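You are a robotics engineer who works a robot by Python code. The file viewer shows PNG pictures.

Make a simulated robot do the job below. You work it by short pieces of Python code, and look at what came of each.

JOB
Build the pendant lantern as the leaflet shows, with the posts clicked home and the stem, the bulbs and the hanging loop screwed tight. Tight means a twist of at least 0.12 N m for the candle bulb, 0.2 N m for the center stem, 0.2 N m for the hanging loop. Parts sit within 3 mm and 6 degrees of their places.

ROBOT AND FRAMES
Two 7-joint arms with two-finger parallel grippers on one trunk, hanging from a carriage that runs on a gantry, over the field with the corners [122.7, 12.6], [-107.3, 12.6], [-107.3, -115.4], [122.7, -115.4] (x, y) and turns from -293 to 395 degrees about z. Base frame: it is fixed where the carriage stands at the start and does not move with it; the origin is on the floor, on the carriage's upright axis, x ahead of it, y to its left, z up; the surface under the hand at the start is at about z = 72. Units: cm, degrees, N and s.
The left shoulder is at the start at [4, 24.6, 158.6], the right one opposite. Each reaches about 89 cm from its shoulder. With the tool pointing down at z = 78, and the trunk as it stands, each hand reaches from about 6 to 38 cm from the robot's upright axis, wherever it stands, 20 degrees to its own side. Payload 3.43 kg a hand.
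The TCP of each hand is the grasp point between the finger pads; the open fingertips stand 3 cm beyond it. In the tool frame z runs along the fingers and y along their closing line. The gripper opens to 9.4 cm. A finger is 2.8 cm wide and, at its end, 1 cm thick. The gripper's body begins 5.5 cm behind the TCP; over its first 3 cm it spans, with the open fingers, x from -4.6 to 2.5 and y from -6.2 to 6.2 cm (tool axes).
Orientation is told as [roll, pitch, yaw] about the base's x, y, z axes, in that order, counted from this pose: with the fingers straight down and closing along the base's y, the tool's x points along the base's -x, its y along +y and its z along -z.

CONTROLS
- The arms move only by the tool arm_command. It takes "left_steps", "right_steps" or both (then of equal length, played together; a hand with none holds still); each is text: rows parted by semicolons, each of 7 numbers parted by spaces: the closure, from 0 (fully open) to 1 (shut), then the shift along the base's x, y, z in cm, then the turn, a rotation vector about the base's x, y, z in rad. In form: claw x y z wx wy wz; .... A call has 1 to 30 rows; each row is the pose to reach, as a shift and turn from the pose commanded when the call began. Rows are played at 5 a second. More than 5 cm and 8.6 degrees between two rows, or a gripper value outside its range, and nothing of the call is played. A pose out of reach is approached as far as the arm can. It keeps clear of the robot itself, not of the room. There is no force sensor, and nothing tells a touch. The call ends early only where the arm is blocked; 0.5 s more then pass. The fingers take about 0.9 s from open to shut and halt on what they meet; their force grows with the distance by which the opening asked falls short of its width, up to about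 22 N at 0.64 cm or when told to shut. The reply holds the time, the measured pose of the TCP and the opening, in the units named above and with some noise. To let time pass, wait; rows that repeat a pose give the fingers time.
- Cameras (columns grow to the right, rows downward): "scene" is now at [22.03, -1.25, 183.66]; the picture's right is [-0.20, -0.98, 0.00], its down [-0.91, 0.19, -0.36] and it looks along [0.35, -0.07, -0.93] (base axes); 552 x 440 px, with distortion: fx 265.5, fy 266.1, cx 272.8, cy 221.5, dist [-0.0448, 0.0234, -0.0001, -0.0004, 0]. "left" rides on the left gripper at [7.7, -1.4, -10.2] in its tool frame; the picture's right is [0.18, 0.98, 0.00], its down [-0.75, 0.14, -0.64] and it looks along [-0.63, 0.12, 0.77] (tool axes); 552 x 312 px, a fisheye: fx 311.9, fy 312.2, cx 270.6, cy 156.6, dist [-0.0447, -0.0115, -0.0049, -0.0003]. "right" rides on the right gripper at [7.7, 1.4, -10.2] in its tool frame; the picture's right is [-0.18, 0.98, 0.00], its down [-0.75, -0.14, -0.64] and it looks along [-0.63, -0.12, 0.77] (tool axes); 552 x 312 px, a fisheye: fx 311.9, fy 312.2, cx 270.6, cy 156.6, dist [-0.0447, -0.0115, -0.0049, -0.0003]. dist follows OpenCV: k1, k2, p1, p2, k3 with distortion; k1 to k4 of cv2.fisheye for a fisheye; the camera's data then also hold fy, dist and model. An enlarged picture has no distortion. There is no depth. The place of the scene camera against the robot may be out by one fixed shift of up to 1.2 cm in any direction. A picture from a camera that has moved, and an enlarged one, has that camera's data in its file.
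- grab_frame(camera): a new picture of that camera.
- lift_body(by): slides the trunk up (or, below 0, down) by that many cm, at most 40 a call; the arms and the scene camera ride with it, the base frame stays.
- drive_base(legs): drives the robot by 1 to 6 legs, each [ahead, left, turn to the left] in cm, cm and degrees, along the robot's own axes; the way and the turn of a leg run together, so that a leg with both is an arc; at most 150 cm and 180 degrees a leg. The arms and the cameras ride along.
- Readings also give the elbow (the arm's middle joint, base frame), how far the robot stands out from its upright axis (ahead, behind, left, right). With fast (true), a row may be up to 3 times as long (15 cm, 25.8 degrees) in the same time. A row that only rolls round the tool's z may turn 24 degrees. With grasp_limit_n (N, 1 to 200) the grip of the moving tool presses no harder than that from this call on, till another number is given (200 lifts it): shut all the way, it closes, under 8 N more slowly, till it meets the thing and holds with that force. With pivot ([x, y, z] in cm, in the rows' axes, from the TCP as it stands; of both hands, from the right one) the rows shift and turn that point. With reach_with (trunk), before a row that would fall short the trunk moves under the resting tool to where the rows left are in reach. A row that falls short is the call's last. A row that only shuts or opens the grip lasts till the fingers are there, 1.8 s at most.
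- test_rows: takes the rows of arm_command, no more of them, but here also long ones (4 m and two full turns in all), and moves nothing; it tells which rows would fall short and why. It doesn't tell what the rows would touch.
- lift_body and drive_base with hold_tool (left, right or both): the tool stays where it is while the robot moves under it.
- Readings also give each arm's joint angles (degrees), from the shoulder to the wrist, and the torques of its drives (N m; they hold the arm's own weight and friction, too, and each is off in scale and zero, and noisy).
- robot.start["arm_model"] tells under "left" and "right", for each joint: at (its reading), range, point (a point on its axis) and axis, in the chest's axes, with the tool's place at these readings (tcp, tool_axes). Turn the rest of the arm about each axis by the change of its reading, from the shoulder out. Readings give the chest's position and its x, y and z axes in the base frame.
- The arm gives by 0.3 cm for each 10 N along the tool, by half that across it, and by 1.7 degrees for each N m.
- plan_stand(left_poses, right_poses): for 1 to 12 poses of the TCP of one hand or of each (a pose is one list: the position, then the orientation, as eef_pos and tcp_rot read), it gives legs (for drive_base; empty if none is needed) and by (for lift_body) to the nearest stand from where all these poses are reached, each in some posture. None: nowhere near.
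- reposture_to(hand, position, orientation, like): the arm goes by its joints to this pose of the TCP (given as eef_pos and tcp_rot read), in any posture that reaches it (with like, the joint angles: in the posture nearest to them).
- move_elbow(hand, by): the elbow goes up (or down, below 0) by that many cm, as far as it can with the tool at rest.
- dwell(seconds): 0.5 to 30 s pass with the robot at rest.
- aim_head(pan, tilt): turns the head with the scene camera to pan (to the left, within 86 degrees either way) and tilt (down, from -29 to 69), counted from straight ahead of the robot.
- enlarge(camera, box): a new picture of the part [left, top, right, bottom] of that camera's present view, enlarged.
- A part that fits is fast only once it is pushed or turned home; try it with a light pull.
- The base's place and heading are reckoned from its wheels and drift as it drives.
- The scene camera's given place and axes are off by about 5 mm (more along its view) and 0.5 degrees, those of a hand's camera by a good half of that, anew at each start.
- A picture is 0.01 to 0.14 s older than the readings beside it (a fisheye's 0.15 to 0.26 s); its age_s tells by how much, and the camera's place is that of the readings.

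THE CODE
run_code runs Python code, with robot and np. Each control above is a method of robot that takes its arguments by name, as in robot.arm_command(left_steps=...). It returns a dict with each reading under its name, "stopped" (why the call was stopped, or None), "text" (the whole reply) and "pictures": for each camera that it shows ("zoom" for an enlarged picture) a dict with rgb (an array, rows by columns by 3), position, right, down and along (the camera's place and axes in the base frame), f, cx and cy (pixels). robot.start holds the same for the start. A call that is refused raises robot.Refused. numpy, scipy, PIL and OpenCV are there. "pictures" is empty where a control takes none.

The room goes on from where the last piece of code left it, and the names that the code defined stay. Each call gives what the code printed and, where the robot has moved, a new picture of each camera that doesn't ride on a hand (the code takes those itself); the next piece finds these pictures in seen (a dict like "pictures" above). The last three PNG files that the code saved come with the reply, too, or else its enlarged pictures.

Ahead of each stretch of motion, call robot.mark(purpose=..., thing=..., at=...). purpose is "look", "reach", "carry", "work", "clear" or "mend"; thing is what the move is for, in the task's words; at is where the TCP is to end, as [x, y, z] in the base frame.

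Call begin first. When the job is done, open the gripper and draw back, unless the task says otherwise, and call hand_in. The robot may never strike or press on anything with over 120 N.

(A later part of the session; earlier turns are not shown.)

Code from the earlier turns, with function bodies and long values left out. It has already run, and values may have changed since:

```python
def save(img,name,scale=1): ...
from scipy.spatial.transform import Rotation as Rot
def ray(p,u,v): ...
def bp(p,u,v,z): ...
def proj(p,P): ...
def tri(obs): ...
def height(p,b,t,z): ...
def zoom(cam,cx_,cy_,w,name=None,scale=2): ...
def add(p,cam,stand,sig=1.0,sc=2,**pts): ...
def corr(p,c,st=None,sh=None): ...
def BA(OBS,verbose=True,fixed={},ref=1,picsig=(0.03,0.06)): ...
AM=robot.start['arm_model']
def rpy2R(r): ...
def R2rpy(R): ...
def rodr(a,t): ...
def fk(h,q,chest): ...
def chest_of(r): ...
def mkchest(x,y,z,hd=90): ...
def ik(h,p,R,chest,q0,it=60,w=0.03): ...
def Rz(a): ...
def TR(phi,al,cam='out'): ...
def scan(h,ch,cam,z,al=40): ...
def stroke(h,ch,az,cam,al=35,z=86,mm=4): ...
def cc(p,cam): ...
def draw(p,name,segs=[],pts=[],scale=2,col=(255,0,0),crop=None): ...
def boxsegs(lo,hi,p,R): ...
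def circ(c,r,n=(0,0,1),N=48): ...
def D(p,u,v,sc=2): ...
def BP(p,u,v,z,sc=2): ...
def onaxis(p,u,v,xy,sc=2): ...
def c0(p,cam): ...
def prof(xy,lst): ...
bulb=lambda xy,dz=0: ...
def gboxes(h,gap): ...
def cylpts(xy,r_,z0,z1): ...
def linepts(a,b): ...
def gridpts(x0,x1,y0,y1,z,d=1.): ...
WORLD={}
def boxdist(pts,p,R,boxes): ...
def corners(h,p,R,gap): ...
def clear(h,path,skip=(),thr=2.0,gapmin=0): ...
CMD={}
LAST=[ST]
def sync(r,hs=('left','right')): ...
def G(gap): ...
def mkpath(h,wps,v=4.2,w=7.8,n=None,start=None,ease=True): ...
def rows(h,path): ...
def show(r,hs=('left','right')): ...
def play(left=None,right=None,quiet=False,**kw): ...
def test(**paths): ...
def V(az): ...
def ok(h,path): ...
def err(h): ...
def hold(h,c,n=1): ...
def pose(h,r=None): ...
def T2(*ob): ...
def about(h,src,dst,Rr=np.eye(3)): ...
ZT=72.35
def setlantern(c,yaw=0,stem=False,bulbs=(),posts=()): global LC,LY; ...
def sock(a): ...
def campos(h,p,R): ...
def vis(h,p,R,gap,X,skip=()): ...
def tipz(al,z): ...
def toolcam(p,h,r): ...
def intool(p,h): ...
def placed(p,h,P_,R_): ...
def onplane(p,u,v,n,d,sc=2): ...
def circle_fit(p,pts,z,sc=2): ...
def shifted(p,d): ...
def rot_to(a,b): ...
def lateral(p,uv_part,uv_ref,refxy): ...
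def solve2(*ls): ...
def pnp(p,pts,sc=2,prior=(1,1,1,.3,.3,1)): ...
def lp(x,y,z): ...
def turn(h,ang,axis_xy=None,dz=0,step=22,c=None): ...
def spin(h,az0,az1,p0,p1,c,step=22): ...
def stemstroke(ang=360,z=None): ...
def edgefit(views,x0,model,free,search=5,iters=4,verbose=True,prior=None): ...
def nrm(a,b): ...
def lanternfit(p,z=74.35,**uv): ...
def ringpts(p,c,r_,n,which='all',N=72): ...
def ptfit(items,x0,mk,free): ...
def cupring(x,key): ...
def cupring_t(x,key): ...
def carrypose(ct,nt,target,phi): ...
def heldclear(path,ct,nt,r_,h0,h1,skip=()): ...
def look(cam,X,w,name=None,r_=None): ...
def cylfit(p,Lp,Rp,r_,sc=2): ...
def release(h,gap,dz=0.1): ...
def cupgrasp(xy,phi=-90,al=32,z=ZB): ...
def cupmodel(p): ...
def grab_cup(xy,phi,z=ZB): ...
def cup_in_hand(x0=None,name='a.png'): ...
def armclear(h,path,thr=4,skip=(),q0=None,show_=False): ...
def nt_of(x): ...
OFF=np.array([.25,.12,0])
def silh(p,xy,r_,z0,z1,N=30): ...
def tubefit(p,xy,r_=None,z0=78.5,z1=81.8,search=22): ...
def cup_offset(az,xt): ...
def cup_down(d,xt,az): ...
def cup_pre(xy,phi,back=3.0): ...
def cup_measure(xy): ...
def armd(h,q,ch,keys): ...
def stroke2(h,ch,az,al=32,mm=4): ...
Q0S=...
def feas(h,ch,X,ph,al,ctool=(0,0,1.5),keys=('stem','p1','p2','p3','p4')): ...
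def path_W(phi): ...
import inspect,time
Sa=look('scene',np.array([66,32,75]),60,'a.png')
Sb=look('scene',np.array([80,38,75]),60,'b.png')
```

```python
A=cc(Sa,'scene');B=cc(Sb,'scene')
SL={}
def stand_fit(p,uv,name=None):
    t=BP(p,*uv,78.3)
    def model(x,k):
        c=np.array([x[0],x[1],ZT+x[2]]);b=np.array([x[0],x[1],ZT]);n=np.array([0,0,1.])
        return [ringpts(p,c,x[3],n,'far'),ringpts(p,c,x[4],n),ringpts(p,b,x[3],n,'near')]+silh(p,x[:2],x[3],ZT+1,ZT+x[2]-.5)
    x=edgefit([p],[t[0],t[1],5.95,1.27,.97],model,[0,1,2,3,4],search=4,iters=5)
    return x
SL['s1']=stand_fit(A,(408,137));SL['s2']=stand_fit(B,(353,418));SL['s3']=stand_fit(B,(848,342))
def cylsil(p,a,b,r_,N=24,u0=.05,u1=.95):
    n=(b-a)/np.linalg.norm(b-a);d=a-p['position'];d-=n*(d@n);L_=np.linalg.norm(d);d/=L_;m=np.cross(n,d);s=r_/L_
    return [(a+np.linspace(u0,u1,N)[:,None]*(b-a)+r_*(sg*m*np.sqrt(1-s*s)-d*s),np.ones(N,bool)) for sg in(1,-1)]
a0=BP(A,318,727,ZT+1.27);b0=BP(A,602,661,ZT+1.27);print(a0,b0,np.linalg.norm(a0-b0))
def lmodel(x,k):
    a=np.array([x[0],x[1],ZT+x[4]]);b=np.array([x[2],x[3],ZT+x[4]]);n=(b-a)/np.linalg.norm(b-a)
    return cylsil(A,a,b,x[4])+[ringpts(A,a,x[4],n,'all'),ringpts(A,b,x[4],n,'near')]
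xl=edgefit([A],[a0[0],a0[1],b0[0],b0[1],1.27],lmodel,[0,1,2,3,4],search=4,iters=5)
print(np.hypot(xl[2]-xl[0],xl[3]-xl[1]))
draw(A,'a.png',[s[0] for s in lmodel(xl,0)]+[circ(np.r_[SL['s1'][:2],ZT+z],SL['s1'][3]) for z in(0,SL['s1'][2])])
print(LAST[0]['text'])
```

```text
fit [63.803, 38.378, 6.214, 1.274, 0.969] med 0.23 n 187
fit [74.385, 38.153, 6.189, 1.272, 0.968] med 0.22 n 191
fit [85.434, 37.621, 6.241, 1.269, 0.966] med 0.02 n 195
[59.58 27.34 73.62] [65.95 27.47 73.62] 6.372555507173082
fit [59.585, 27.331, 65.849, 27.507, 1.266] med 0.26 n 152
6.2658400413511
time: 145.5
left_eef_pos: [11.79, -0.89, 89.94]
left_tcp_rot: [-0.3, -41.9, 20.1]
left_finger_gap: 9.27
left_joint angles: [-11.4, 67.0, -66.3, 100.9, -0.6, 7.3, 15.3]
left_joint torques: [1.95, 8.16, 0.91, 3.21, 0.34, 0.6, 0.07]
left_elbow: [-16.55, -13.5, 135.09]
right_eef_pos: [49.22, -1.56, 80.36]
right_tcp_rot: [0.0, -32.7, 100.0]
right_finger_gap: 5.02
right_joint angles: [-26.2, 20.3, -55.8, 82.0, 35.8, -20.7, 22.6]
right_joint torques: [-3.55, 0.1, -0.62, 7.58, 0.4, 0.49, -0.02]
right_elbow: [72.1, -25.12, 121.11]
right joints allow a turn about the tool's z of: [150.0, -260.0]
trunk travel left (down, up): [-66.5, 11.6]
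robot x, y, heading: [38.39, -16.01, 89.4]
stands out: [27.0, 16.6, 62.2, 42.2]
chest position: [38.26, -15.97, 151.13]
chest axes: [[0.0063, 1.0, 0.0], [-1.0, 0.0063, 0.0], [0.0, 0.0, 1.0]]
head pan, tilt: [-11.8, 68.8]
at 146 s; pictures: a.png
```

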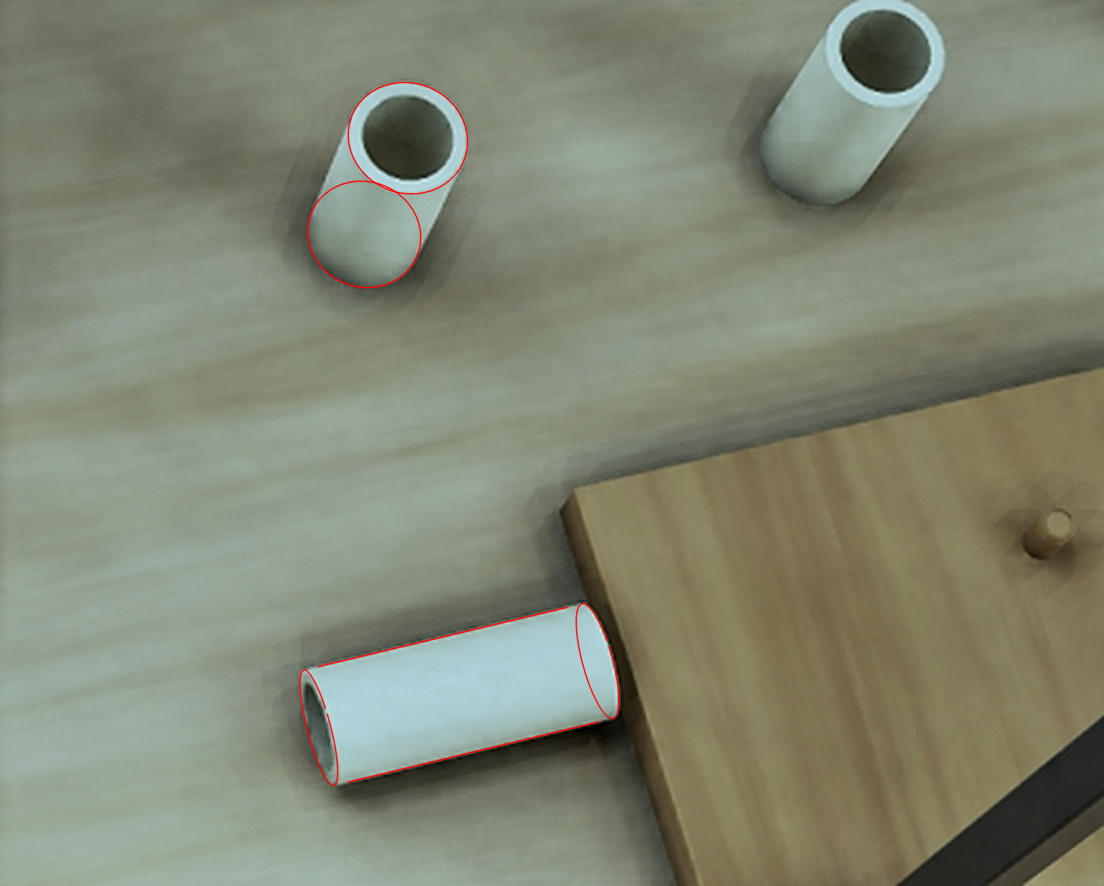

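```python
print(Q0S); print(AM['right']['range'])
for k in('s1','s2','s3'): WORLD[k]=cylpts(SL[k][:2],1.27,72.4,78.55)
t0=time.time()
def pose_of(X,ph,al,ct=(0,0,1.5),cam='out'):
    R=TR(ph,al,cam);return np.array(X)-R@np.array(ct),R
# gripper-only clearance
for al in(20,25,32):
    for k in('s1','s2','s3'):
        o=[]
        for ph in range(-180,180,20):
            p,R=pose_of(np.r_[SL[k][:2],77.0],ph,al);c=clear('right',[(p,R,G(5)),(p+[0,0,6],R,G(5))],skip=(k,),thr=1.5)
            if not c:o.append(ph)
        print(al,k,o)
    for az in(0,90,180,270):
        o=[]
        for ps in range(-100,101,10):
            p,R=pose_of(np.r_[sock(az),81.75],az+LY+ps,al);n='ENWS'[az//90]
            c=clear('right',[(p+[0,0,dz],R,G(4)) for dz in(0,4,7.5)],skip=('t'+n,'cup'+n),thr=1.2)
            if not c:o.append(ps)
        print(al,n,o)
print(time.time()-t0)
```

```text
([10, 20, -40, 70, 0, -40, 60], [10, 20, -40, 70, 0, -40, -60], [10, 60, -60, 70, 0, -20, 140], [10, 60, -60, 70, 0, -20, -140], [30, 10, 0, 40, 0, -30, 60])
[[-66.0, 170.0], [-13, 147.0], [-147.0, 147.0], [2.0, 144.0], [-84.0, 84.0], [-115.0, 115.0], [-172.0, 172.0]]
20 s1 [-160, -140, -120, -100, -80, -60, -40, -20, 0, 20, 40, 60, 80, 100, 120]
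20 s2 [-180, -160, -140, -120, -100, -80, -60, -40, -20, 0, 20, 40, 60, 80, 100, 120, 140, 160]
20 s3 [-180, -160, -140, -120, -100, -80, -60, -40, -20, 0, 20, 40, 60, 80, 100, 120, 140, 160]
20 E [-60, -50, -40, -30, -20, -10, 0, 10, 20, 30, 40, 50, 60]
20 N [-60, -50, -40, -30, -20, -10, 0, 10, 20, 30, 40, 50, 60]
20 W [-60, -50, -40, -30, -20, -10, 0, 10, 20, 30, 40, 50, 60]
20 S [-60, -50, -40, -30, -20, -10, 0, 10, 20, 30, 40, 50, 60]
25 s1 [-160, -140, -120, -100, -80, -60, -40, -20, 0, 20, 40, 60, 80, 100, 120]
25 s2 [-180, -160, -140, -120, -100, -80, -60, -40, -20, 0, 20, 40, 60, 80, 100, 120, 140, 160]
25 s3 [-180, -160, -140, -120, -100, -60, -40, -20, 0, 20, 40, 60, 80, 100, 120, 140, 160]
25 E [-70, -60, -50, -40, -30, -20, -10, 0, 10, 20, 30, 40, 50, 60, 70]
25 N [-70, -60, -50, -40, -30, -20, -10, 0, 10, 20, 30, 40, 50, 60, 70]
25 W [-70, -60, -50, -40, -30, -20, -10, 0, 10, 20, 30, 40, 50, 60, 70]
25 S [-70, -60, -50, -40, -30, -20, -10, 0, 10, 20, 30, 40, 50, 60, 70]
32 s1 [-160, -140, -120, -100, -40, -20, 0, 20, 40, 60, 80, 100]
32 s2 [-180, -160, -140, -40, -20, 0, 20, 40, 60, 80, 100, 120, 140, 160]
32 s3 [-180, -160, -140, -120, -40, -20, 0, 20, 40, 60, 80, 100, 120, 140, 160]
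32 E [-80, -70, -60, -50, -40, -30, -20, -10, 0, 10, 20, 30, 40, 50, 60, 70, 80]
32 N [-80, -70, -60, -50, -40, -30, -20, -10, 0, 10, 20, 30, 40, 50, 60, 70, 80]
32 W [-80, -70, -60, -50, -40, -30, -20, -10, 0, 10, 20, 30, 40, 50, 60, 70, 80]
32 S [-80, -70, -60, -50, -40, -30, -20, -10, 0, 10, 20, 30, 40, 50, 60, 70, 80]
9.41038179397583
at 146 s; pictures: none, as the robot has not moved
```

```python
def bfk(h,Q):
    m=AM[h];N=len(Q);R=np.tile(np.eye(3),(N,1,1));t=np.zeros((N,3));pts=[];axs=[]
    for i in range(7):
        a=np.array(m['axis'][i]);a=a/np.linalg.norm(a);p=np.array(m['point'][i]);K=np.array([[0,-a[2],a[1]],[a[2],0,-a[0]],[-a[1],a[0],0]])
        pts.append(R@p+t);axs.append(R@a);th=np.radians(Q[:,i]-m['at'][i])[:,None,None]
        Ri=np.eye(3)+np.sin(th)*K+(1-np.cos(th))*(K@K);t=t+np.einsum('nij,nj->ni',R,p-Ri@p);R=R@Ri
    return R@np.array(m['tcp'])+t,R@np.array(m['tool_axes']).T,np.stack(pts,1),np.stack(axs,1)
def bik(h,Pc,Rc,Q0,it=28,w=.02):
    """targets in chest axes"""
    Q=np.array(Q0,float);rg=np.array(AM[h]['range']);mid=np.array([20,20,0,80,0,0,0.]);sc=np.array([100,60,90,70,60,115,400.])
    for k in range(it):
        P_,R_,pts,axs=bfk(h,Q)
        e=np.c_[(Pc-P_)/30,Rot.from_matrix(Rc@R_.transpose(0,2,1)).as_rotvec()]
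        J=np.concatenate([np.cross(axs,P_[:,None]-pts)/30,axs],2).transpose(0,2,1)
        lim=np.maximum(0,Q-(rg[:,1]-15))-np.maximum(0,(rg[:,0]+15)-Q)
        g=-(w*(Q-mid)/sc**2*100+0.02*lim) if k<it-6 else 0*Q
        y=np.linalg.solve(J@J.transpose(0,2,1)+1e-4*np.eye(6),(e-np.einsum('nij,nj->ni',J,g))[...,None])[...,0]
        d=g+np.einsum('nij,ni->nj',J,y);d*=np.minimum(1,.35/np.maximum(abs(d).max(1),1e-9))[:,None]
        Q=np.clip(Q+np.degrees(d),rg[:,0],rg[:,1])
    P_,R_,pts,axs=bfk(h,Q)
    e=np.linalg.norm(Pc-P_,axis=1)+30*np.linalg.norm(Rot.from_matrix(Rc@R_.transpose(0,2,1)).as_rotvec(),axis=1)
    return Q,e,np.minimum(Q-rg[:,0],rg[:,1]-Q).min(1),pts,axs
from scipy.spatial import cKDTree
def reachmap(h,stand,poses,keys=('stem','p1','p2','p3','p4'),starts=None,j6min=-100):
    """margin (deg) for each pose from a stand (x,y,z,hd); -1 if none"""
    t,Rc=mkchest(*stand);starts=starts or ([10,20,-40,70,0,-40,60],[10,20,-40,70,0,-40,-60],[10,60,-60,70,0,-20,140],[10,60,-60,70,0,-20,-140])
    Pp=np.array([(p-t)@Rc for p,R in poses]);Rr=np.array([Rc.T@R for p,R in poses]);n=len(poses);k=len(starts)
    Q,e,m,pts,axs=bik(h,np.tile(Pp,(k,1)),np.tile(Rr,(k,1,1)),np.repeat(np.array(starts,float),n,0))
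    W_=np.concatenate([WORLD[x] for x in keys if x in WORLD]);tree=cKDTree((W_[W_[:,2]>86]-t)@Rc)
    sp=np.stack([pts[:,5]+axs[:,5]*s for s in(-3,0,3)]+[pts[:,4]+axs[:,4]*s for s in(-2.5,0,2.5)]+[pts[:,3]+(pts[:,4]-pts[:,3])*u for u in np.linspace(0,.9,8)],1)
    d=tree.query(sp.reshape(-1,3))[0].reshape(len(Q),-1).min(1)-4.5
    m=np.where((e<.2)&(d>1.5)&(Q[:,5]>j6min),m,-1).reshape(k,n);b=m.argmax(0)
    return m.max(0),Q.reshape(k,n,7)[b,np.arange(n)]
t0=time.time()
al=25;items=[];poses=[]
for k in('s1','s2','s3'):
    for ph in range(-180,180,20):
        if k=='s1' and ph in(-180,140,160):continue
        if k=='s3' and ph==-80:continue
        items.append((k,ph));poses.append(pose_of(np.r_[SL[k][:2],77.0],ph,al))
for az in(0,90,180,270):
    for ps in range(-60,61,20):
        items.append(('ENWS'[az//90],round(az+LY+ps)));poses.append(pose_of(np.r_[sock(az),81.75],az+LY+ps,al))
res={}
for x in(38,46,54,62):
  for y in(-16,-10,-4):
    for z in(143,147,151):
        m,Q=reachmap('right',(x,y,z,90),poses);res[(x,y,z)]=m
        cnt={k:sum(1 for (kk,ph),mm in zip(items,m) if kk==k and mm>8) for k in('s1','s2','s3','E','N','W','S')}
        print((x,y,z),cnt)
print(time.time()-t0)
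```

```text
(38, -16, 143) {'s1': 9, 's2': 6, 's3': 4, 'E': 7, 'N': 7, 'W': 3, 'S': 7}
(38, -16, 147) {'s1': 7, 's2': 3, 's3': 1, 'E': 7, 'N': 4, 'W': 4, 'S': 7}
(38, -16, 151) {'s1': 4, 's2': 1, 's3': 0, 'E': 7, 'N': 7, 'W': 6, 'S': 7}
(38, -10, 143) {'s1': 12, 's2': 11, 's3': 8, 'E': 7, 'N': 7, 'W': 2, 'S': 6}
(38, -10, 147) {'s1': 9, 's2': 7, 's3': 4, 'E': 7, 'N': 6, 'W': 1, 'S': 7}
(38, -10, 151) {'s1': 7, 's2': 5, 's3': 2, 'E': 7, 'N': 7, 'W': 6, 'S': 7}
(38, -4, 143) {'s1': 15, 's2': 16, 's3': 13, 'E': 7, 'N': 7, 'W': 1, 'S': 6}
(38, -4, 147) {'s1': 15, 's2': 13, 's3': 8, 'E': 7, 'N': 7, 'W': 1, 'S': 7}
(38, -4, 151) {'s1': 9, 's2': 8, 's3': 5, 'E': 7, 'N': 7, 'W': 6, 'S': 7}
(46, -16, 143) {'s1': 7, 's2': 7, 's3': 6, 'E': 7, 'N': 3, 'W': 2, 'S': 6}
(46, -16, 147) {'s1': 5, 's2': 4, 's3': 3, 'E': 7, 'N': 4, 'W': 4, 'S': 7}
(46, -16, 151) {'s1': 2, 's2': 1, 's3': 0, 'E': 7, 'N': 6, 'W': 3, 'S': 7}
(46, -10, 143) {'s1': 11, 's2': 12, 's3': 10, 'E': 7, 'N': 4, 'W': 1, 'S': 5}
(46, -10, 147) {'s1': 10, 's2': 8, 's3': 7, 'E': 7, 'N': 4, 'W': 3, 'S': 7}
(46, -10, 151) {'s1': 5, 's2': 5, 's3': 3, 'E': 7, 'N': 7, 'W': 3, 'S': 7}
(46, -4, 143) {'s1': 15, 's2': 15, 's3': 16, 'E': 6, 'N': 4, 'W': 0, 'S': 5}
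(46, -4, 147) {'s1': 12, 's2': 15, 's3': 12, 'E': 7, 'N': 6, 'W': 1, 'S': 7}
(46, -4, 151) {'s1': 9, 's2': 9, 's3': 7, 'E': 7, 'N': 7, 'W': 4, 'S': 7}
(54, -16, 143) {'s1': 6, 's2': 6, 's3': 7, 'E': 7, 'N': 3, 'W': 1, 'S': 6}
(54, -16, 147) {'s1': 3, 's2': 4, 's3': 4, 'E': 7, 'N': 3, 'W': 0, 'S': 7}
(54, -16, 151) {'s1': 0, 's2': 1, 's3': 0, 'E': 7, 'N': 3, 'W': 0, 'S': 7}
(54, -10, 143) {'s1': 8, 's2': 12, 's3': 12, 'E': 7, 'N': 3, 'W': 0, 'S': 5}
(54, -10, 147) {'s1': 7, 's2': 8, 's3': 8, 'E': 7, 'N': 3, 'W': 0, 'S': 7}
(54, -10, 151) {'s1': 4, 's2': 5, 's3': 5, 'E': 7, 'N': 3, 'W': 0, 'S': 6}
(54, -4, 143) {'s1': 10, 's2': 15, 's3': 15, 'E': 7, 'N': 3, 'W': 0, 'S': 4}
(54, -4, 147) {'s1': 9, 's2': 15, 's3': 15, 'E': 7, 'N': 3, 'W': 0, 'S': 5}
(54, -4, 151) {'s1': 7, 's2': 9, 's3': 10, 'E': 7, 'N': 4, 'W': 0, 'S': 4}
(62, -16, 143) {'s1': 3, 's2': 5, 's3': 7, 'E': 7, 'N': 2, 'W': 0, 'S': 3}
(62, -16, 147) {'s1': 1, 's2': 3, 's3': 5, 'E': 7, 'N': 2, 'W': 0, 'S': 3}
(62, -16, 151) {'s1': 0, 's2': 0, 's3': 1, 'E': 7, 'N': 1, 'W': 0, 'S': 3}
(62, -10, 143) {'s1': 5, 's2': 9, 's3': 13, 'E': 7, 'N': 3, 'W': 0, 'S': 3}
(62, -10, 147) {'s1': 4, 's2': 7, 's3': 9, 'E': 7, 'N': 2, 'W': 0, 'S': 3}
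(62, -10, 151) {'s1': 2, 's2': 3, 's3': 5, 'E': 7, 'N': 2, 'W': 0, 'S': 3}
(62, -4, 143) {'s1': 7, 's2': 16, 's3': 15, 'E': 7, 'N': 3, 'W': 0, 'S': 3}
(62, -4, 147) {'s1': 6, 's2': 10, 's3': 15, 'E': 7, 'N': 3, 'W': 0, 'S': 2}
(62, -4, 151) {'s1': 4, 's2': 7, 's3': 9, 'E': 7, 'N': 2, 'W': 0, 'S': 2}
4.139875411987305
at 146 s; pictures: none, as the robot has not moved
```

```python
for st in [(38.3,-4,151.1,89.6),(38.3,-2,151.1,89.6),(38.3,-7,151.1,89.6)]:
    m,Q=reachmap('right',st,poses);print(st)
    for k in('s1','s2','s3','E','N','W','S'):
        print('  ',k,[(ph,int(mm),int(q[6])) for (kk,ph),mm,q in zip(items,m,Q) if kk==k and mm>3])
# lying sleeve: four ways
a4=np.array([xl[0],xl[1],ZT+1.27]);b4=np.array([xl[2],xl[3],ZT+1.27]);u4=(b4-a4)/np.linalg.norm(b4-a4);az4=np.degrees(np.arctan2(u4[1],u4[0]))
for nm,ph,cam in(('west,in',az4+180,'in'),('west,out',az4+180,'out'),('east,in',az4,'in'),('east,out',az4,'out')):
    for lean in(30,40,50,58):
        X=(a4+u4*1.6 if nm[0]=='w' else b4-u4*1.6)+[0,0,.0]
        p,R=pose_of(X,ph,lean,(0,0,1.5),cam)
        print(nm,lean,clear('right',[(p,R,G(5))],thr=1.5),reachmap('right',(38.3,-4,151.1,89.6),[(p,R)]))
```

```text
(38.3, -4, 151.1, 89.6)
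   s1 [(-160, 28, 128), (-140, 33, 113), (-120, 38, 97), (-100, 15, 11), (-60, 47, 57), (-40, 47, 45), (-20, 43, 33), (0, 32, 24), (20, 16, -125)]
   s2 [(-180, 31, 140), (-160, 37, 127), (-140, 43, 112), (-60, 50, 56), (-40, 42, 44), (-20, 30, 33), (0, 11, 43), (160, 25, 145)]
   s3 [(-180, 30, 136), (-160, 41, 125), (-140, 47, 111), (-60, 31, 56), (160, 8, 118)]
   E [(-65, 48, 33), (-45, 47, 24), (-25, 46, 15), (-5, 46, -4), (15, 48, -13), (35, 47, -22), (55, 37, -31)]
   N [(25, 48, 2), (45, 35, -20), (65, 27, -29), (85, 10, -54), (105, 17, -110), (125, 20, -125), (145, 24, -141)]
   W [(115, 15, -95), (135, 14, 143), (155, 15, 130), (175, 16, 116), (195, 3, 64), (215, 23, 115), (235, 15, 44)]
   S [(205, 23, 120), (225, 16, 49), (245, 20, 41), (265, 29, 30), (285, 33, 30), (305, 44, 20), (325, 49, 12)]
(38.3, -2, 151.1, 89.6)
   s1 [(-160, 30, 129), (-140, 35, 113), (-120, 40, 96), (-100, 15, 11), (-60, 49, 56), (-40, 49, 44), (-20, 46, 32), (0, 37, 22), (20, 20, 0), (40, 15, -144)]
   s2 [(-180, 29, 142), (-160, 40, 129), (-140, 45, 113), (-60, 54, 56), (-40, 47, 43), (-20, 37, 32), (0, 24, 25), (140, 21, 149), (160, 23, 148)]
   s3 [(-180, 32, 139), (-160, 44, 127), (-140, 51, 112), (-60, 37, 56), (-40, 22, 45), (160, 25, 100)]
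   E [(-65, 45, 31), (-45, 47, 22), (-25, 46, 13), (-5, 46, -6), (15, 47, -15), (35, 49, -24), (55, 39, -32)]
   N [(25, 48, 0), (45, 37, -21), (65, 28, -29), (85, 10, -55), (105, 19, -108), (125, 21, -124), (145, 24, -142)]
   W [(115, 16, -93), (135, 15, 142), (155, 16, 130), (175, 15, 116), (195, 3, 70), (215, 21, 112), (235, 15, 43)]
   S [(205, 21, 121), (225, 16, 50), (245, 20, 42), (265, 28, 31), (285, 31, 29), (305, 42, 19), (325, 50, 11)]
(38.3, -7, 151.1, 89.6)
   s1 [(-160, 24, 126), (-140, 30, 112), (-120, 35, 96), (-100, 14, 12), (-60, 44, 57), (-40, 42, 45), (-20, 32, 34), (0, 15, -113)]
   s2 [(-180, 25, 134), (-160, 33, 125), (-140, 39, 111), (-60, 42, 57), (-40, 32, 45), (-20, 10, -122)]
   s3 [(-180, 10, 104), (-160, 30, 121), (-140, 38, 108), (-60, 14, 61)]
   E [(-65, 48, 35), (-45, 46, 27), (-25, 46, 18), (-5, 47, -2), (15, 49, -11), (35, 44, -21), (55, 34, -30)]
   N [(25, 47, 3), (45, 33, -19), (65, 25, -29), (85, 9, -54), (105, 15, -111), (125, 18, -126), (145, 22, -141)]
   W [(115, 12, -94), (135, 13, 144), (155, 15, 130), (175, 15, 115), (195, 10, 93), (215, 24, 117), (235, 21, 83)]
   S [(205, 27, 123), (225, 15, 48), (245, 21, 41), (265, 31, 30), (285, 35, 20), (305, 47, 22), (325, 48, 15)]
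west,in 30 {'table': (-0.73, '', 0)} (array([24.44]), array([[ 20.95,  11.44, -73.08,  43.21, -25.91, -64.93,  -4.92]]))
west,in 40 {'table': (-0.78, '', 0)} (array([14.99]), array([[ 21.67,   1.99, -75.29,  28.52, -16.07, -69.57, -11.98]]))
west,in 50 {'table': (-0.77, '', 0)} (array([-1.]), array([[ 19.78,  -2.66, -76.69,  23.07,   0.04, -77.75, -24.75]]))
west,in 58 {'table': (-0.71, '', 0)} (array([-1.]), array([[ 19.54,  -2.08, -80.78,  25.56,   0.  , -86.89, -22.63]]))
west,out 30 {'table': (-0.73, '', 0)} (array([23.61]), array([[ 12.78,  10.61, -61.22,  46.72,   1.34, -68.9 , 143.64]]))
west,out 40 {'table': (-0.78, '', 0)} (array([14.66]), array([[ 16.99,   1.66, -68.34,  30.53,   7.29, -71.09, 143.9 ]]))
west,out 50 {'table': (-0.77, '', 0)} (array([-1.]), array([[ 22.36, -13.  , -76.3 ,   2.  ,  -0.01, -67.57, 155.31]]))
west,out 58 {'table': (-1.46, '', 0)} (array([-1.]), array([[ 21.58, -13.  , -80.48,   2.  ,  -0.01, -75.59, 157.36]]))
east,in 30 {'board': (0.88, 'f2', 0), 'table': (-0.73, '', 0)} (array([-1.]), array([[  8.74,   8.16,  24.77,  31.15, -47.27, -47.46,  96.19]]))
east,in 40 {'board': (0.56, 'f2', 0), 'table': (-0.78, '', 0)} (array([-1.]), array([[ 16.42,   5.01,  56.88,  19.85, -25.63, -64.69,  55.22]]))
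east,in 50 {'board': (0.18, 'f2', 0), 'table': (-0.77, '', 0)} (array([-1.]), array([[ 23.15,  12.53,  72.74,   2.  ,  -0.03, -68.37,  24.48]]))
east,in 58 {'board': (-0.15, 'f2', 0), 'table': (-0.71, '', 0)} (array([-1.]), array([[ 22.38,  13.4 ,  76.92,   2.  ,  -0.03, -76.3 ,  22.45]]))
east,out 30 {'board': (0.88, 'f1', 0), 'table': (-0.73, '', 0)} (array([-1.]), array([[ 24.08,  29.4 , -75.13,  38.14, -36.21,  16.19,  -9.03]]))
east,out 40 {'board': (0.56, 'f1', 0), 'table': (-0.78, '', 0)} (array([-1.]), array([[ 28.3 ,  22.79, -96.29,  21.95, -23.29,  43.33,   3.84]]))
east,out 50 {'board': (-0.51, 'cam', 0), 'table': (-0.77, '', 0)} (array([-1.]), array([[  24.01,   15.26, -107.52,    3.66,    0.17,   65.61,   24.59]]))
east,out 58 {'board': (-1.38, 'cam', 0), 'table': (-1.46, '', 0)} (array([-1.]), array([[  22.74,   15.36, -103.14,    2.  ,    0.14,   74.37,   22.59]]))
at 146 s; pictures: none, as the robot has not moved
```

```python
ST=(38.3,-3.5,151.1,89.6)
print('left',reachmap('left',ST,[tuple(CMD['left'][:2])],starts=[LAST[0]['left_joint angles']]))
print({k:(v.min(0).round(1).tolist(),v.max(0).round(1).tolist()) for k,v in WORLD.items() if k in('leaflet','board','loop','top','p1','b1')})
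for st in[(38.26,-16,151.1,89.6),ST]:
  for be in(30,35,40):
    R=TR(az4+180,be,'in');X=a4+u4*1.7
    zt=ZT+.25+3*np.cos(np.radians(be))+1.4*np.sin(np.radians(be))
    # TCP such that the middle of the pad's contact line is at X
    low=R@np.array([-1.4,0,3.]);h_=1.02;mid=low+np.array([0,0,h_])+u4*h_*(1/np.tan(np.radians(be))-np.tan(np.radians(be)))/2
    p=X-mid;ct=R.T@(a4-p);nt=-R.T@u4
    print(st,be,p.round(2),round(zt,2),ct.round(2),nt.round(2),clear('right',[(p,R,G(5))],thr=1.5),reachmap('right',st,[(p,R)]))
    for az,phs in((0,(-45,-30,-15,0)),(270,(-95,-70,-50)),(90,(10,25,40))):
        o=[]
        for ph in phs:
            pp,RR=carrypose(ct,nt,np.r_[sock(az),83.25],ph);n='ENWS'[az//90]
            c=clear('right',[(pp+[0,0,dz],RR,G(4)) for dz in(0,4,7.5)],skip=('t'+n,'cup'+n),thr=2)
            m,Q=reachmap('right',st,[(pp,RR),(pp+[0,0,7.5],RR)]);o.append((ph,m.round().tolist(),int(Q[0,6]),{k:v[0] for k,v in c.items()}))
        print('   ',n,o)
```

```text
left (array([33.46]), array([[-32.54,  65.8 , -60.95, 101.02,  10.24,  10.66,   4.78]]))
{'p1': ([69.3, 19.7, 74.0], [70.9, 21.3, 97.9]), 'b1': ([68.7, 4.2, 75.0], [72.1, 7.6, 80.0]), 'board': ([67.2, -4.5, 73.1], [95.2, 30.5, 73.9]), 'leaflet': ([8.0, 33.0, 72.4], [51.5, 50.0, 96.0]), 'loop': ([75.5, 13.8, 74.0], [78.5, 16.8, 79.0]), 'top': ([12.4, -2.9, 73.3], [34.5, 19.1, 77.7])}
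(38.26, -16, 151.1, 89.6) 30 [60.41 27.35 75.9 ] 75.9 [-1.85 -0.    1.56] [-0.87  0.   -0.5 ] {'table': (0.25, '', 0)} (array([-1.]), array([[ 26.32,  -0.13, -54.24,  23.54,   0.12, -62.02, -45.72]]))
    E [(-45, [47.0, 49.0], 35, {}), (-30, [57.0, 52.0], 31, {}), (-15, [57.0, 54.0], 4, {}), (0, [55.0, 54.0], -4, {'b1': 0.98})]
    S [(-95, [17.0, 22.0], 40, {}), (-70, [33.0, 33.0], 24, {}), (-50, [42.0, 40.0], 16, {})]
    N [(10, [-1.0, -1.0], -5, {'p1': 1.09, 'stem': 1.95}), (25, [-1.0, -1.0], -9, {'p1': -2.03}), (40, [-1.0, -1.0], -1, {'p1': -0.16})]
(38.26, -16, 151.1, 89.6) 35 [60.34 27.35 75.86] 75.86 [-1.9  0.   1.4] [-0.82  0.   -0.57] {'table': (0.25, '', 0)} (array([-1.]), array([[ 27.12,  -1.21, -59.66,  22.05,   0.11, -65.52, -41.89]]))
    E [(-45, [51.0, 47.0], 33, {}), (-30, [58.0, 48.0], 29, {}), (-15, [58.0, 51.0], 4, {}), (0, [56.0, 53.0], -4, {'b1': 1.05})]
    S [(-95, [20.0, 22.0], 34, {}), (-70, [35.0, 33.0], 22, {}), (-50, [43.0, 43.0], 28, {})]
    N [(10, [-1.0, -1.0], -5, {'p1': 1.09, 'stem': 1.95}), (25, [-1.0, -1.0], -13, {'p1': -1.35}), (40, [-1.0, 13.0], -13, {'p1': -0.16})]
(38.26, -16, 151.1, 89.6) 40 [60.25 27.35 75.8 ] 75.8 [-1.91  0.    1.24] [-0.77  0.   -0.64] {'table': (0.25, '', 0)} (array([-1.]), array([[ 31.89, -11.04, -63.91,   2.  ,  -0.03, -60.2 , -38.6 ]]))
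    E [(-45, [55.0, 44.0], 32, {}), (-30, [59.0, 45.0], 27, {}), (-15, [59.0, 47.0], 4, {}), (0, [55.0, 51.0], -4, {'b1': 1.51})]
    S [(-95, [24.0, 22.0], 32, {}), (-70, [37.0, 33.0], 21, {}), (-50, [46.0, 44.0], 27, {})]
    N [(10, [-1.0, 47.0], -5, {'p1': 1.09, 'stem': 1.96}), (25, [-1.0, 34.0], -14, {'p1': -0.62}), (40, [-1.0, 19.0], -21, {'p1': -0.16})]
(38.3, -3.5, 151.1, 89.6) 30 [60.41 27.35 75.9 ] 75.9 [-1.85 -0.    1.56] [-0.87  0.   -0.5 ] {'table': (0.25, '', 0)} (array([26.78]), array([[ 20.15,  13.78, -72.31,  48.41, -28.22, -67.57,  -2.82]]))
    E [(-45, [37.0, 38.0], 32, {}), (-30, [47.0, 51.0], 26, {}), (-15, [51.0, 51.0], 0, {}), (0, [60.0, 52.0], -9, {'b1': 0.98})]
    S [(-95, [6.0, 17.0], 38, {}), (-70, [27.0, 23.0], 28, {}), (-50, [32.0, 31.0], 15, {})]
    N [(10, [-1.0, -1.0], -10, {'p1': 1.09, 'stem': 1.95}), (25, [-1.0, -1.0], -17, {'p1': -2.03}), (40, [-1.0, -1.0], -23, {'p1': -0.16})]
(38.3, -3.5, 151.1, 89.6) 35 [60.34 27.35 75.86] 75.86 [-1.9  0.   1.4] [-0.82  0.   -0.57] {'table': (0.25, '', 0)} (array([23.09]), array([[ 20.97,  10.09, -74.11,  42.99, -26.26, -70.67,  -3.35]]))
    E [(-45, [41.0, 41.0], 29, {}), (-30, [52.0, 48.0], 23, {}), (-15, [49.0, 48.0], 0, {}), (0, [59.0, 48.0], -9, {'b1': 1.05})]
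    S [(-95, [13.0, 17.0], 42, {}), (-70, [29.0, 23.0], 25, {}), (-50, [33.0, 33.0], 27, {})]
    N [(10, [-1.0, -1.0], -9, {'p1': 1.09, 'stem': 1.95}), (25, [-1.0, -1.0], -17, {'p1': -1.35}), (40, [-1.0, -1.0], -24, {'p1': -0.16})]
(38.3, -3.5, 151.1, 89.6) 40 [60.25 27.35 75.8 ] 75.8 [-1.91  0.    1.24] [-0.77  0.   -0.64] {'table': (0.25, '', 0)} (array([18.59]), array([[ 21.69,   5.59, -75.89,  35.85, -23.1 , -72.86,  -5.04]]))
    E [(-45, [44.0, 43.0], 27, {}), (-30, [55.0, 44.0], 21, {}), (-15, [50.0, 44.0], 15, {}), (0, [57.0, 44.0], -8, {'b1': 1.51})]
    S [(-95, [18.0, 18.0], 36, {}), (-70, [28.0, 23.0], 22, {}), (-50, [36.0, 35.0], 24, {})]
    N [(10, [-1.0, 48.0], -9, {'p1': 1.09, 'stem': 1.96}), (25, [-1.0, 39.0], -16, {'p1': -0.62}), (40, [-1.0, 26.0], -23, {'p1': -0.16})]
at 146 s; pictures: none, as the robot has not moved
```

```python
p,R,c=CMD['right']
path=mkpath('right',[(p-R[:,2]*5+[0,0,1.5],None,None),((55.5,-5.5,90),TR(-55,20),G(5)),((60,-2,92),TR(-25,5),G(5))])
print(len(path),clear('right',path,thr=2),armclear('right',path));print(ok('right',path))
pe,Re,_=path[-1]
print(clear('right',[(pe+[0,d,0],Re,G(5)) for d in np.arange(0,13.1,1)],thr=5))
```

```text
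11 {'tS': (1.56, 't1', 1), 'cupS': (0.88, 't2', 0)} ({}, [-21.0, 51.0, -43.0, 117.0, -31.0, -56.0, 24.0], 0.0)
every row is in reach
{'stem': (4.4, 'mot', 7)}
at 146 s; pictures: scene
```

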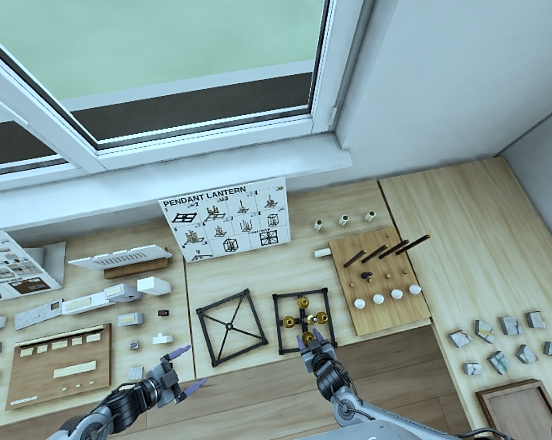

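```python
robot.mark(purpose='clear',thing='candle cup',at=[60,-2,92])
r0=play(right=path)
robot.mark(purpose='reach',thing='white sleeve',at=[60,10.5,92])
r=robot.drive_base(legs=[[12.5,0,0]],hold_tool='left')
print(r['text'])
```

```text
["right joints allow a turn about the tool's z of: [210.0, -250.0]"]
r t 148.3 pos [59.96, -2.12, 92.1] err [-0.04 -0.12  0.1 ] [-0.09  0.04 -0.19] gap 5.02 q [-18.2, 52.0, -46.5, 117.5, -31.4, -56.0, 26.9] tau [0.23, 5.23, 2.99, 7.9, 0.05, -0.09, 0.04]
time: 151.5
left_eef_pos: [11.99, -1.08, 89.97]
left_tcp_rot: [-0.3, -41.9, 20.1]
left_finger_gap: 9.27
left_joint angles: [-25.0, 66.9, -71.0, 100.6, 14.2, 10.3, 7.4]
left_joint torques: [-4.23, 7.47, -1.45, 3.07, 0.14, 0.61, 0.1]
left_elbow: [-16.2, -5.45, 136.38]
right_eef_pos: [60.15, 10.33, 92.19]
right_tcp_rot: [0.2, -5.0, 154.8]
right_finger_gap: 5.02
right_joint angles: [-18.3, 52.0, -46.5, 117.5, -31.4, -56.0, 26.9]
right_joint torques: [0.25, 5.37, 2.52, 8.07, 0.2, -0.04, -0.09]
right_elbow: [88.24, -4.95, 128.87]
trunk travel left (down, up): [-66.5, 11.6]
robot x, y, heading: [38.43, -3.34, 89.4]
stands out: [27.0, 9.4, 62.1, 58.1]
chest position: [38.45, -3.55, 151.21]
chest axes: [[0.0063, 1.0, 0.0], [-1.0, 0.0063, 0.0001], [0.0001, 0.0, 1.0]]
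head pan, tilt: [-11.8, 68.8]
at 151 s; pictures: scene
```

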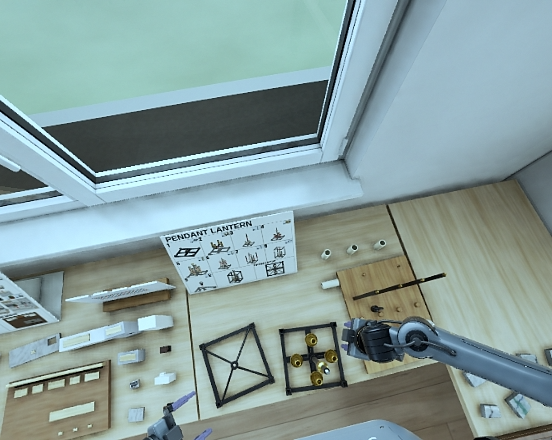

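```python
def meanread(n=8):
    rs=[robot.grab_frame(camera='scene') for _ in range(n)]
    return {k:np.mean([x[k] for x in rs],0) for k in('left_eef_pos','right_eef_pos','chest position') if k in rs[0]},rs[0].keys()
print(meanread())
CMD['right'][0]=CMD['right'][0]+np.array([0.08,12.5,0]);LAST[0]=r
Sc=look('scene',np.r_[LC,76],90,'a.png');Sa=look('scene',np.array([66,32,75]),60,'b.png');Sb=look('scene',np.array([80,38,75]),60)
Lw=look('left',np.r_[LC,82],120,'c.png')
```

```text
({}, dict_keys(['stopped', 'text', 'taken', 'pictures']))
at 151 s; pictures: a.png, b.png, c.png
```

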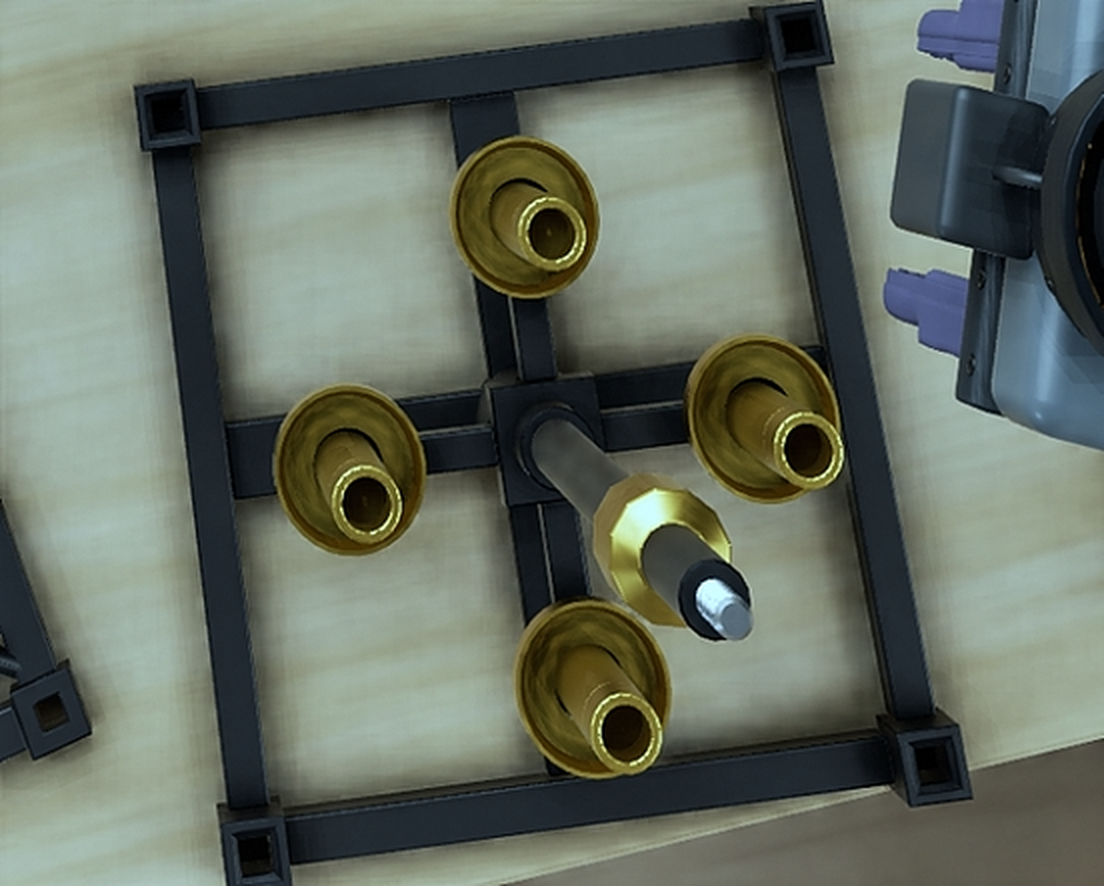

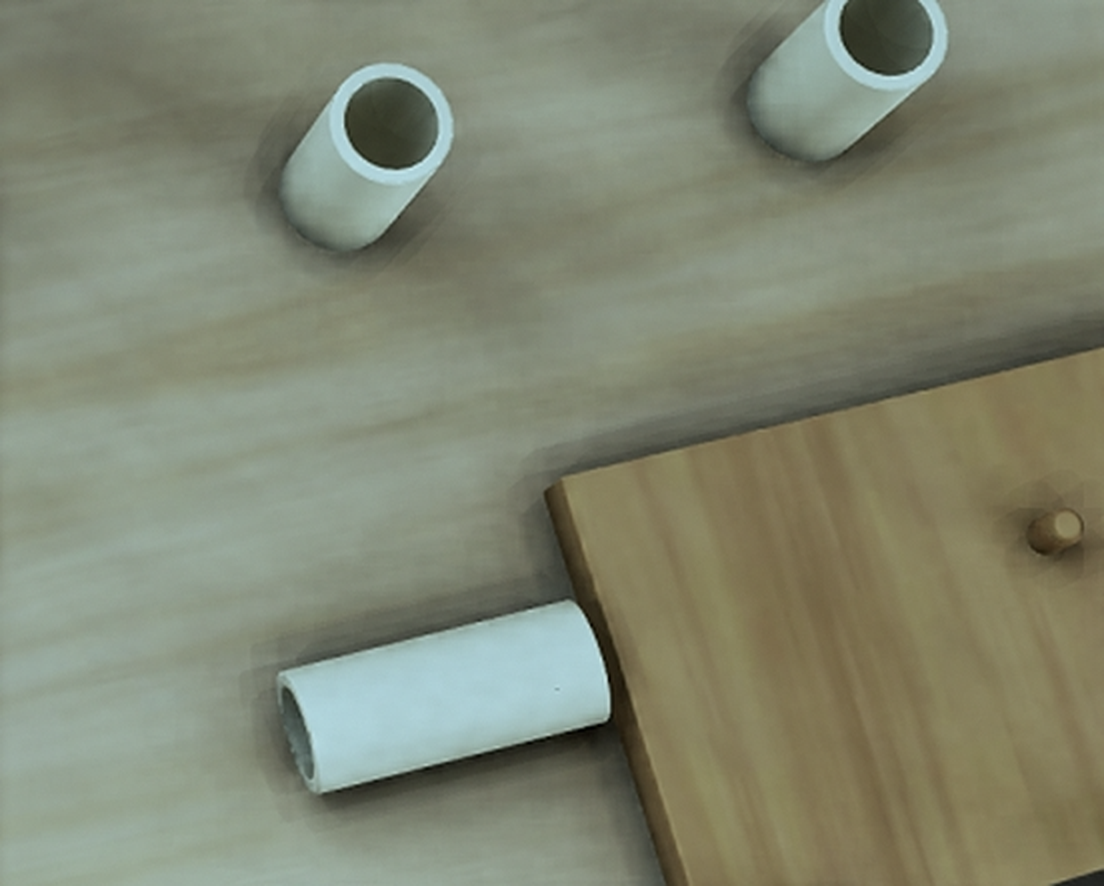

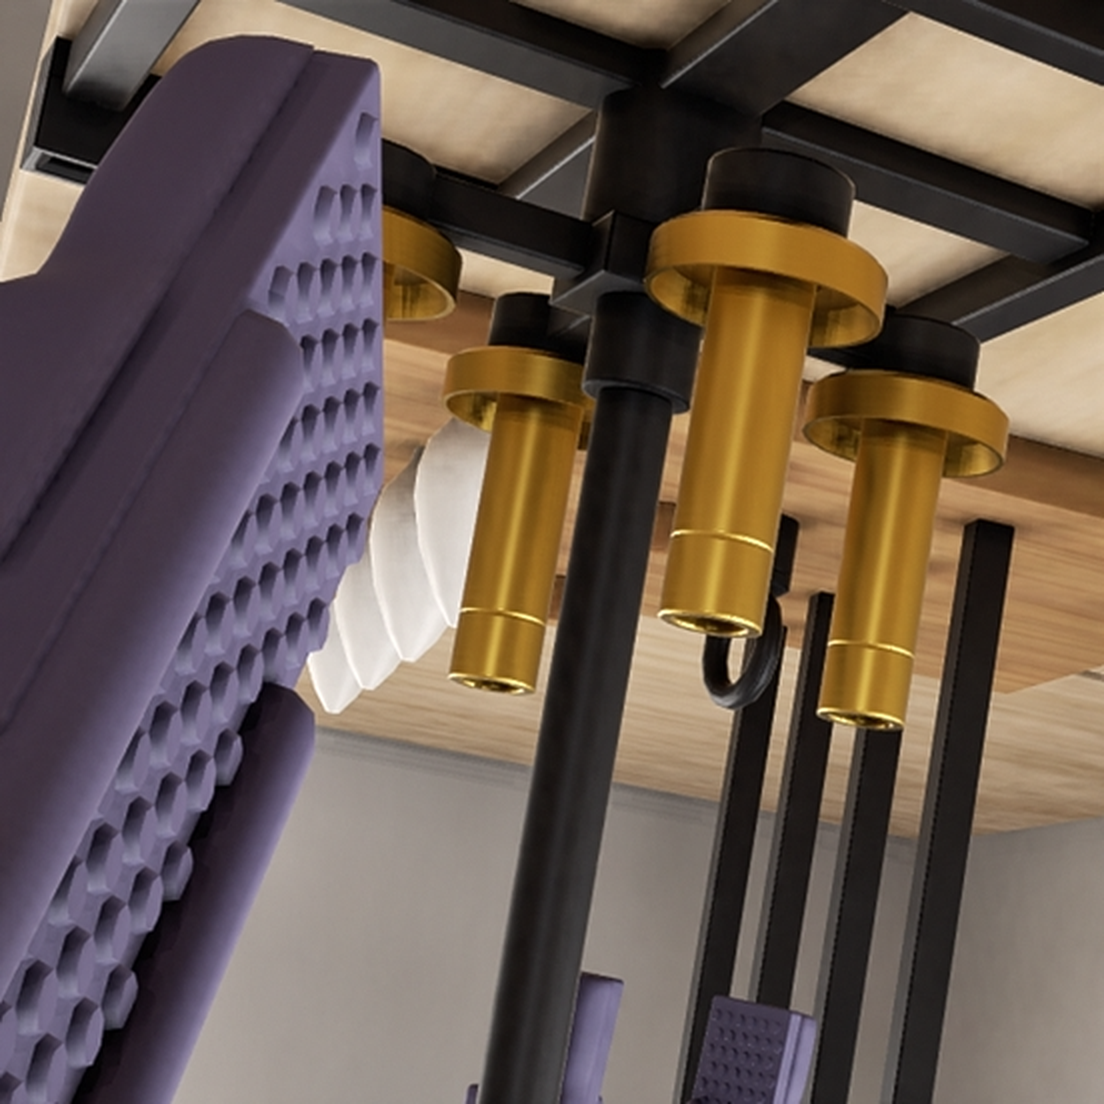

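```python
def zavg(cam,u,v,w,name=None,n=5):
    zs=[zoom(cam,u,v,w) for _ in range(n)];z=dict(zs[0])
    z['position']=np.mean([q['position'] for q in zs],0)
    M=np.mean([np.array([q['right'],q['down'],q['along']]) for q in zs],0);U,_,Vt=np.linalg.svd(M);M=U@Vt;z['right'],z['down'],z['along']=M
    z['rgb']=np.mean([q['rgb'].astype(float) for q in zs],0).round().astype(np.uint8)
    if name: save(z['rgb'],name,2)
    return z
def lookavg(cam,X,w,name=None,n=5):
    g=robot.grab_frame(camera=cam)['pictures'][cam];u,v=proj(cc(g,cam),X);return zavg(cam,u,v,w,name,n)
t0=time.time()
c_,y_=lanternfit(cc(Sc,'scene'),NW=(168,114),NE=(798,34),SW=(255,853),SE=(932,764),N=(551,233),E=(808,450),S=(626,732),W=(366,504))
Sc=cc(lookavg('scene',np.r_[LC,76],90),'scene')
def lant_edge(p,which=(0,90,180,270)):
    out={}
    for az in which:
        s=sock(az);x=edgefit([p],s,lambda x,k:[ringpts(p,np.r_[x,83.45],.9,np.array([0,0,1.]),'far'),ringpts(p,np.r_[x,83.45],.575,np.array([0,0,1.]),'all')],[0,1],search=5,iters=5,verbose=False);out[az]=x
    return out
TB=lant_edge(Sc);print(TB,np.mean(list(TB.values()),0))
A=cc(lookavg('scene',np.array([66,32,75]),60),'scene');B=cc(lookavg('scene',np.array([80,38,75]),60),'scene')
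for k,p in(('s1',A),('s2',B),('s3',B)): SL[k]=stand_fit(p,proj(p,np.r_[SL[k][:2],78.3])*2)
xl=edgefit([A],xl,lmodel,[0,1,2,3,4],search=6,iters=5)
draw(Sc,'a.png',[circ(np.r_[v,83.45],r_) for v in TB.values() for r_ in(.9,.575)])
print(time.time()-t0)
```

```text
centre [49.58  4.67] yaw -5.35 res [[-0.02, 0.0], [-0.03, 0.06], [0.01, 0.05], [-0.03, 0.04], [0.05, -0.03], [0.02, -0.08], [-0.0, -0.03], [0.01, -0.01]]
{0: array([55.42,  4.03]), 90: array([50.2 , 10.39]), 180: array([43.84,  5.19]), 270: array([49.05, -1.19])} [49.63  4.61]
fit [63.853, 38.489, 5.863, 1.279, 0.973] med 0.19 n 188
fit [74.36, 38.212, 6.17, 1.271, 0.969] med 0.02 n 191
fit [85.411, 37.683, 6.211, 1.272, 0.97] med 0.21 n 191
fit [59.54, 27.368, 65.805, 27.554, 1.269] med 0.25 n 150
14.162909984588623
at 151 s; pictures: a.png
```

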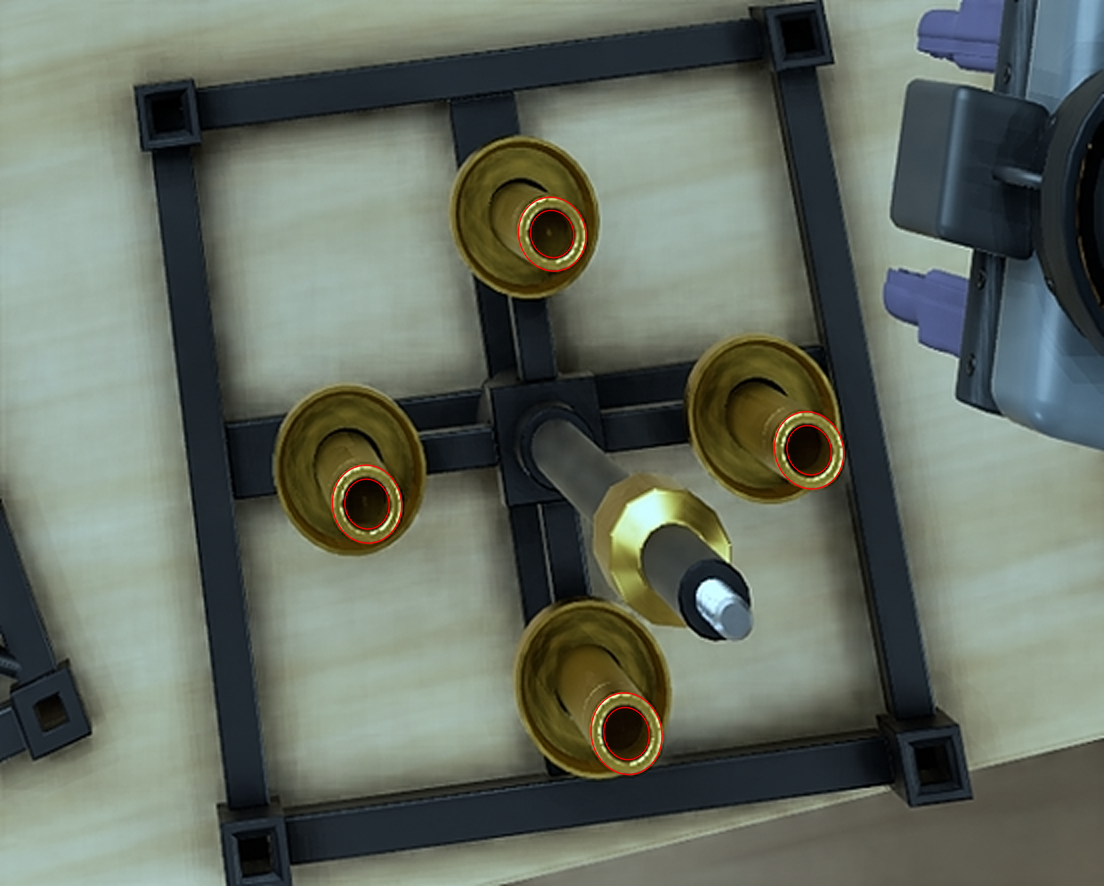

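```python
setlantern((49.63,4.63),-5.35,stem=True)
a4=np.array([xl[0],xl[1],ZT+1.27]);b4=np.array([xl[2],xl[3],ZT+1.27]);u4=(b4-a4)/np.linalg.norm(b4-a4);az4=np.degrees(np.arctan2(u4[1],u4[0]))
be=35;R4=TR(az4,-be);low=R4@np.array([-1.4,0,3.]);h_=1.02;mid=low+np.array([0,0,h_])+u4*h_*(1/np.tan(np.radians(be))-np.tan(np.radians(be)))/2
p4=a4+u4*1.9-mid+OFF;print(p4)
path=mkpath('right',[((59.5,20,90),TR(-8,-12),None),(p4+[-.8,-.6,7.5],R4,None),(p4+[0,0,3.6],R4,G(5))])
print(len(path),clear('right',path,thr=3),armclear('right',path));t=ok('right',path);print(t)
if 'every row' in t and all(v[0]>1.5 for v in clear('right',path,thr=3).values()):
    robot.mark(purpose='reach',thing='white sleeve',at=list(p4))
    play(right=path)
    z=zoom('right',276,156,552,'a.png')
    Rz_=placed(zoom('right',280,100,200),'right',*CMD['right'][:2]);A=Rz_
    x=edgefit([A],xl+np.r_[OFF[:2],OFF[:2],0],lmodel,[0,1,2,3],search=12,iters=6)
    draw(A,'b.png',[s[0] for s in lmodel(x,0)])
```

```text
[60.74 27.52 75.86]
9 {} ({}, [23.0, 15.0, -73.0, 53.0, -44.0, -75.0, 12.0], 0.0)
every row is in reach
["right joints allow a turn about the tool's z of: [280.0, -240.0]"]
r t 153.9 pos [60.48, 27.4, 79.59] err [-0.26 -0.12  0.13] [ 0.01 -0.2  -0.2 ] gap 5.02 q [23.4, 14.1, -74.0, 52.3, -46.2, -74.6, 14.7] tau [7.05, -0.07, 3.39, 5.08, -0.22, -0.94, 0.0]
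fit [59.794, 27.628, 65.879, 27.813, 1.269] med 0.65 n 125
at 154 s; pictures: scene, a.png, b.png
```

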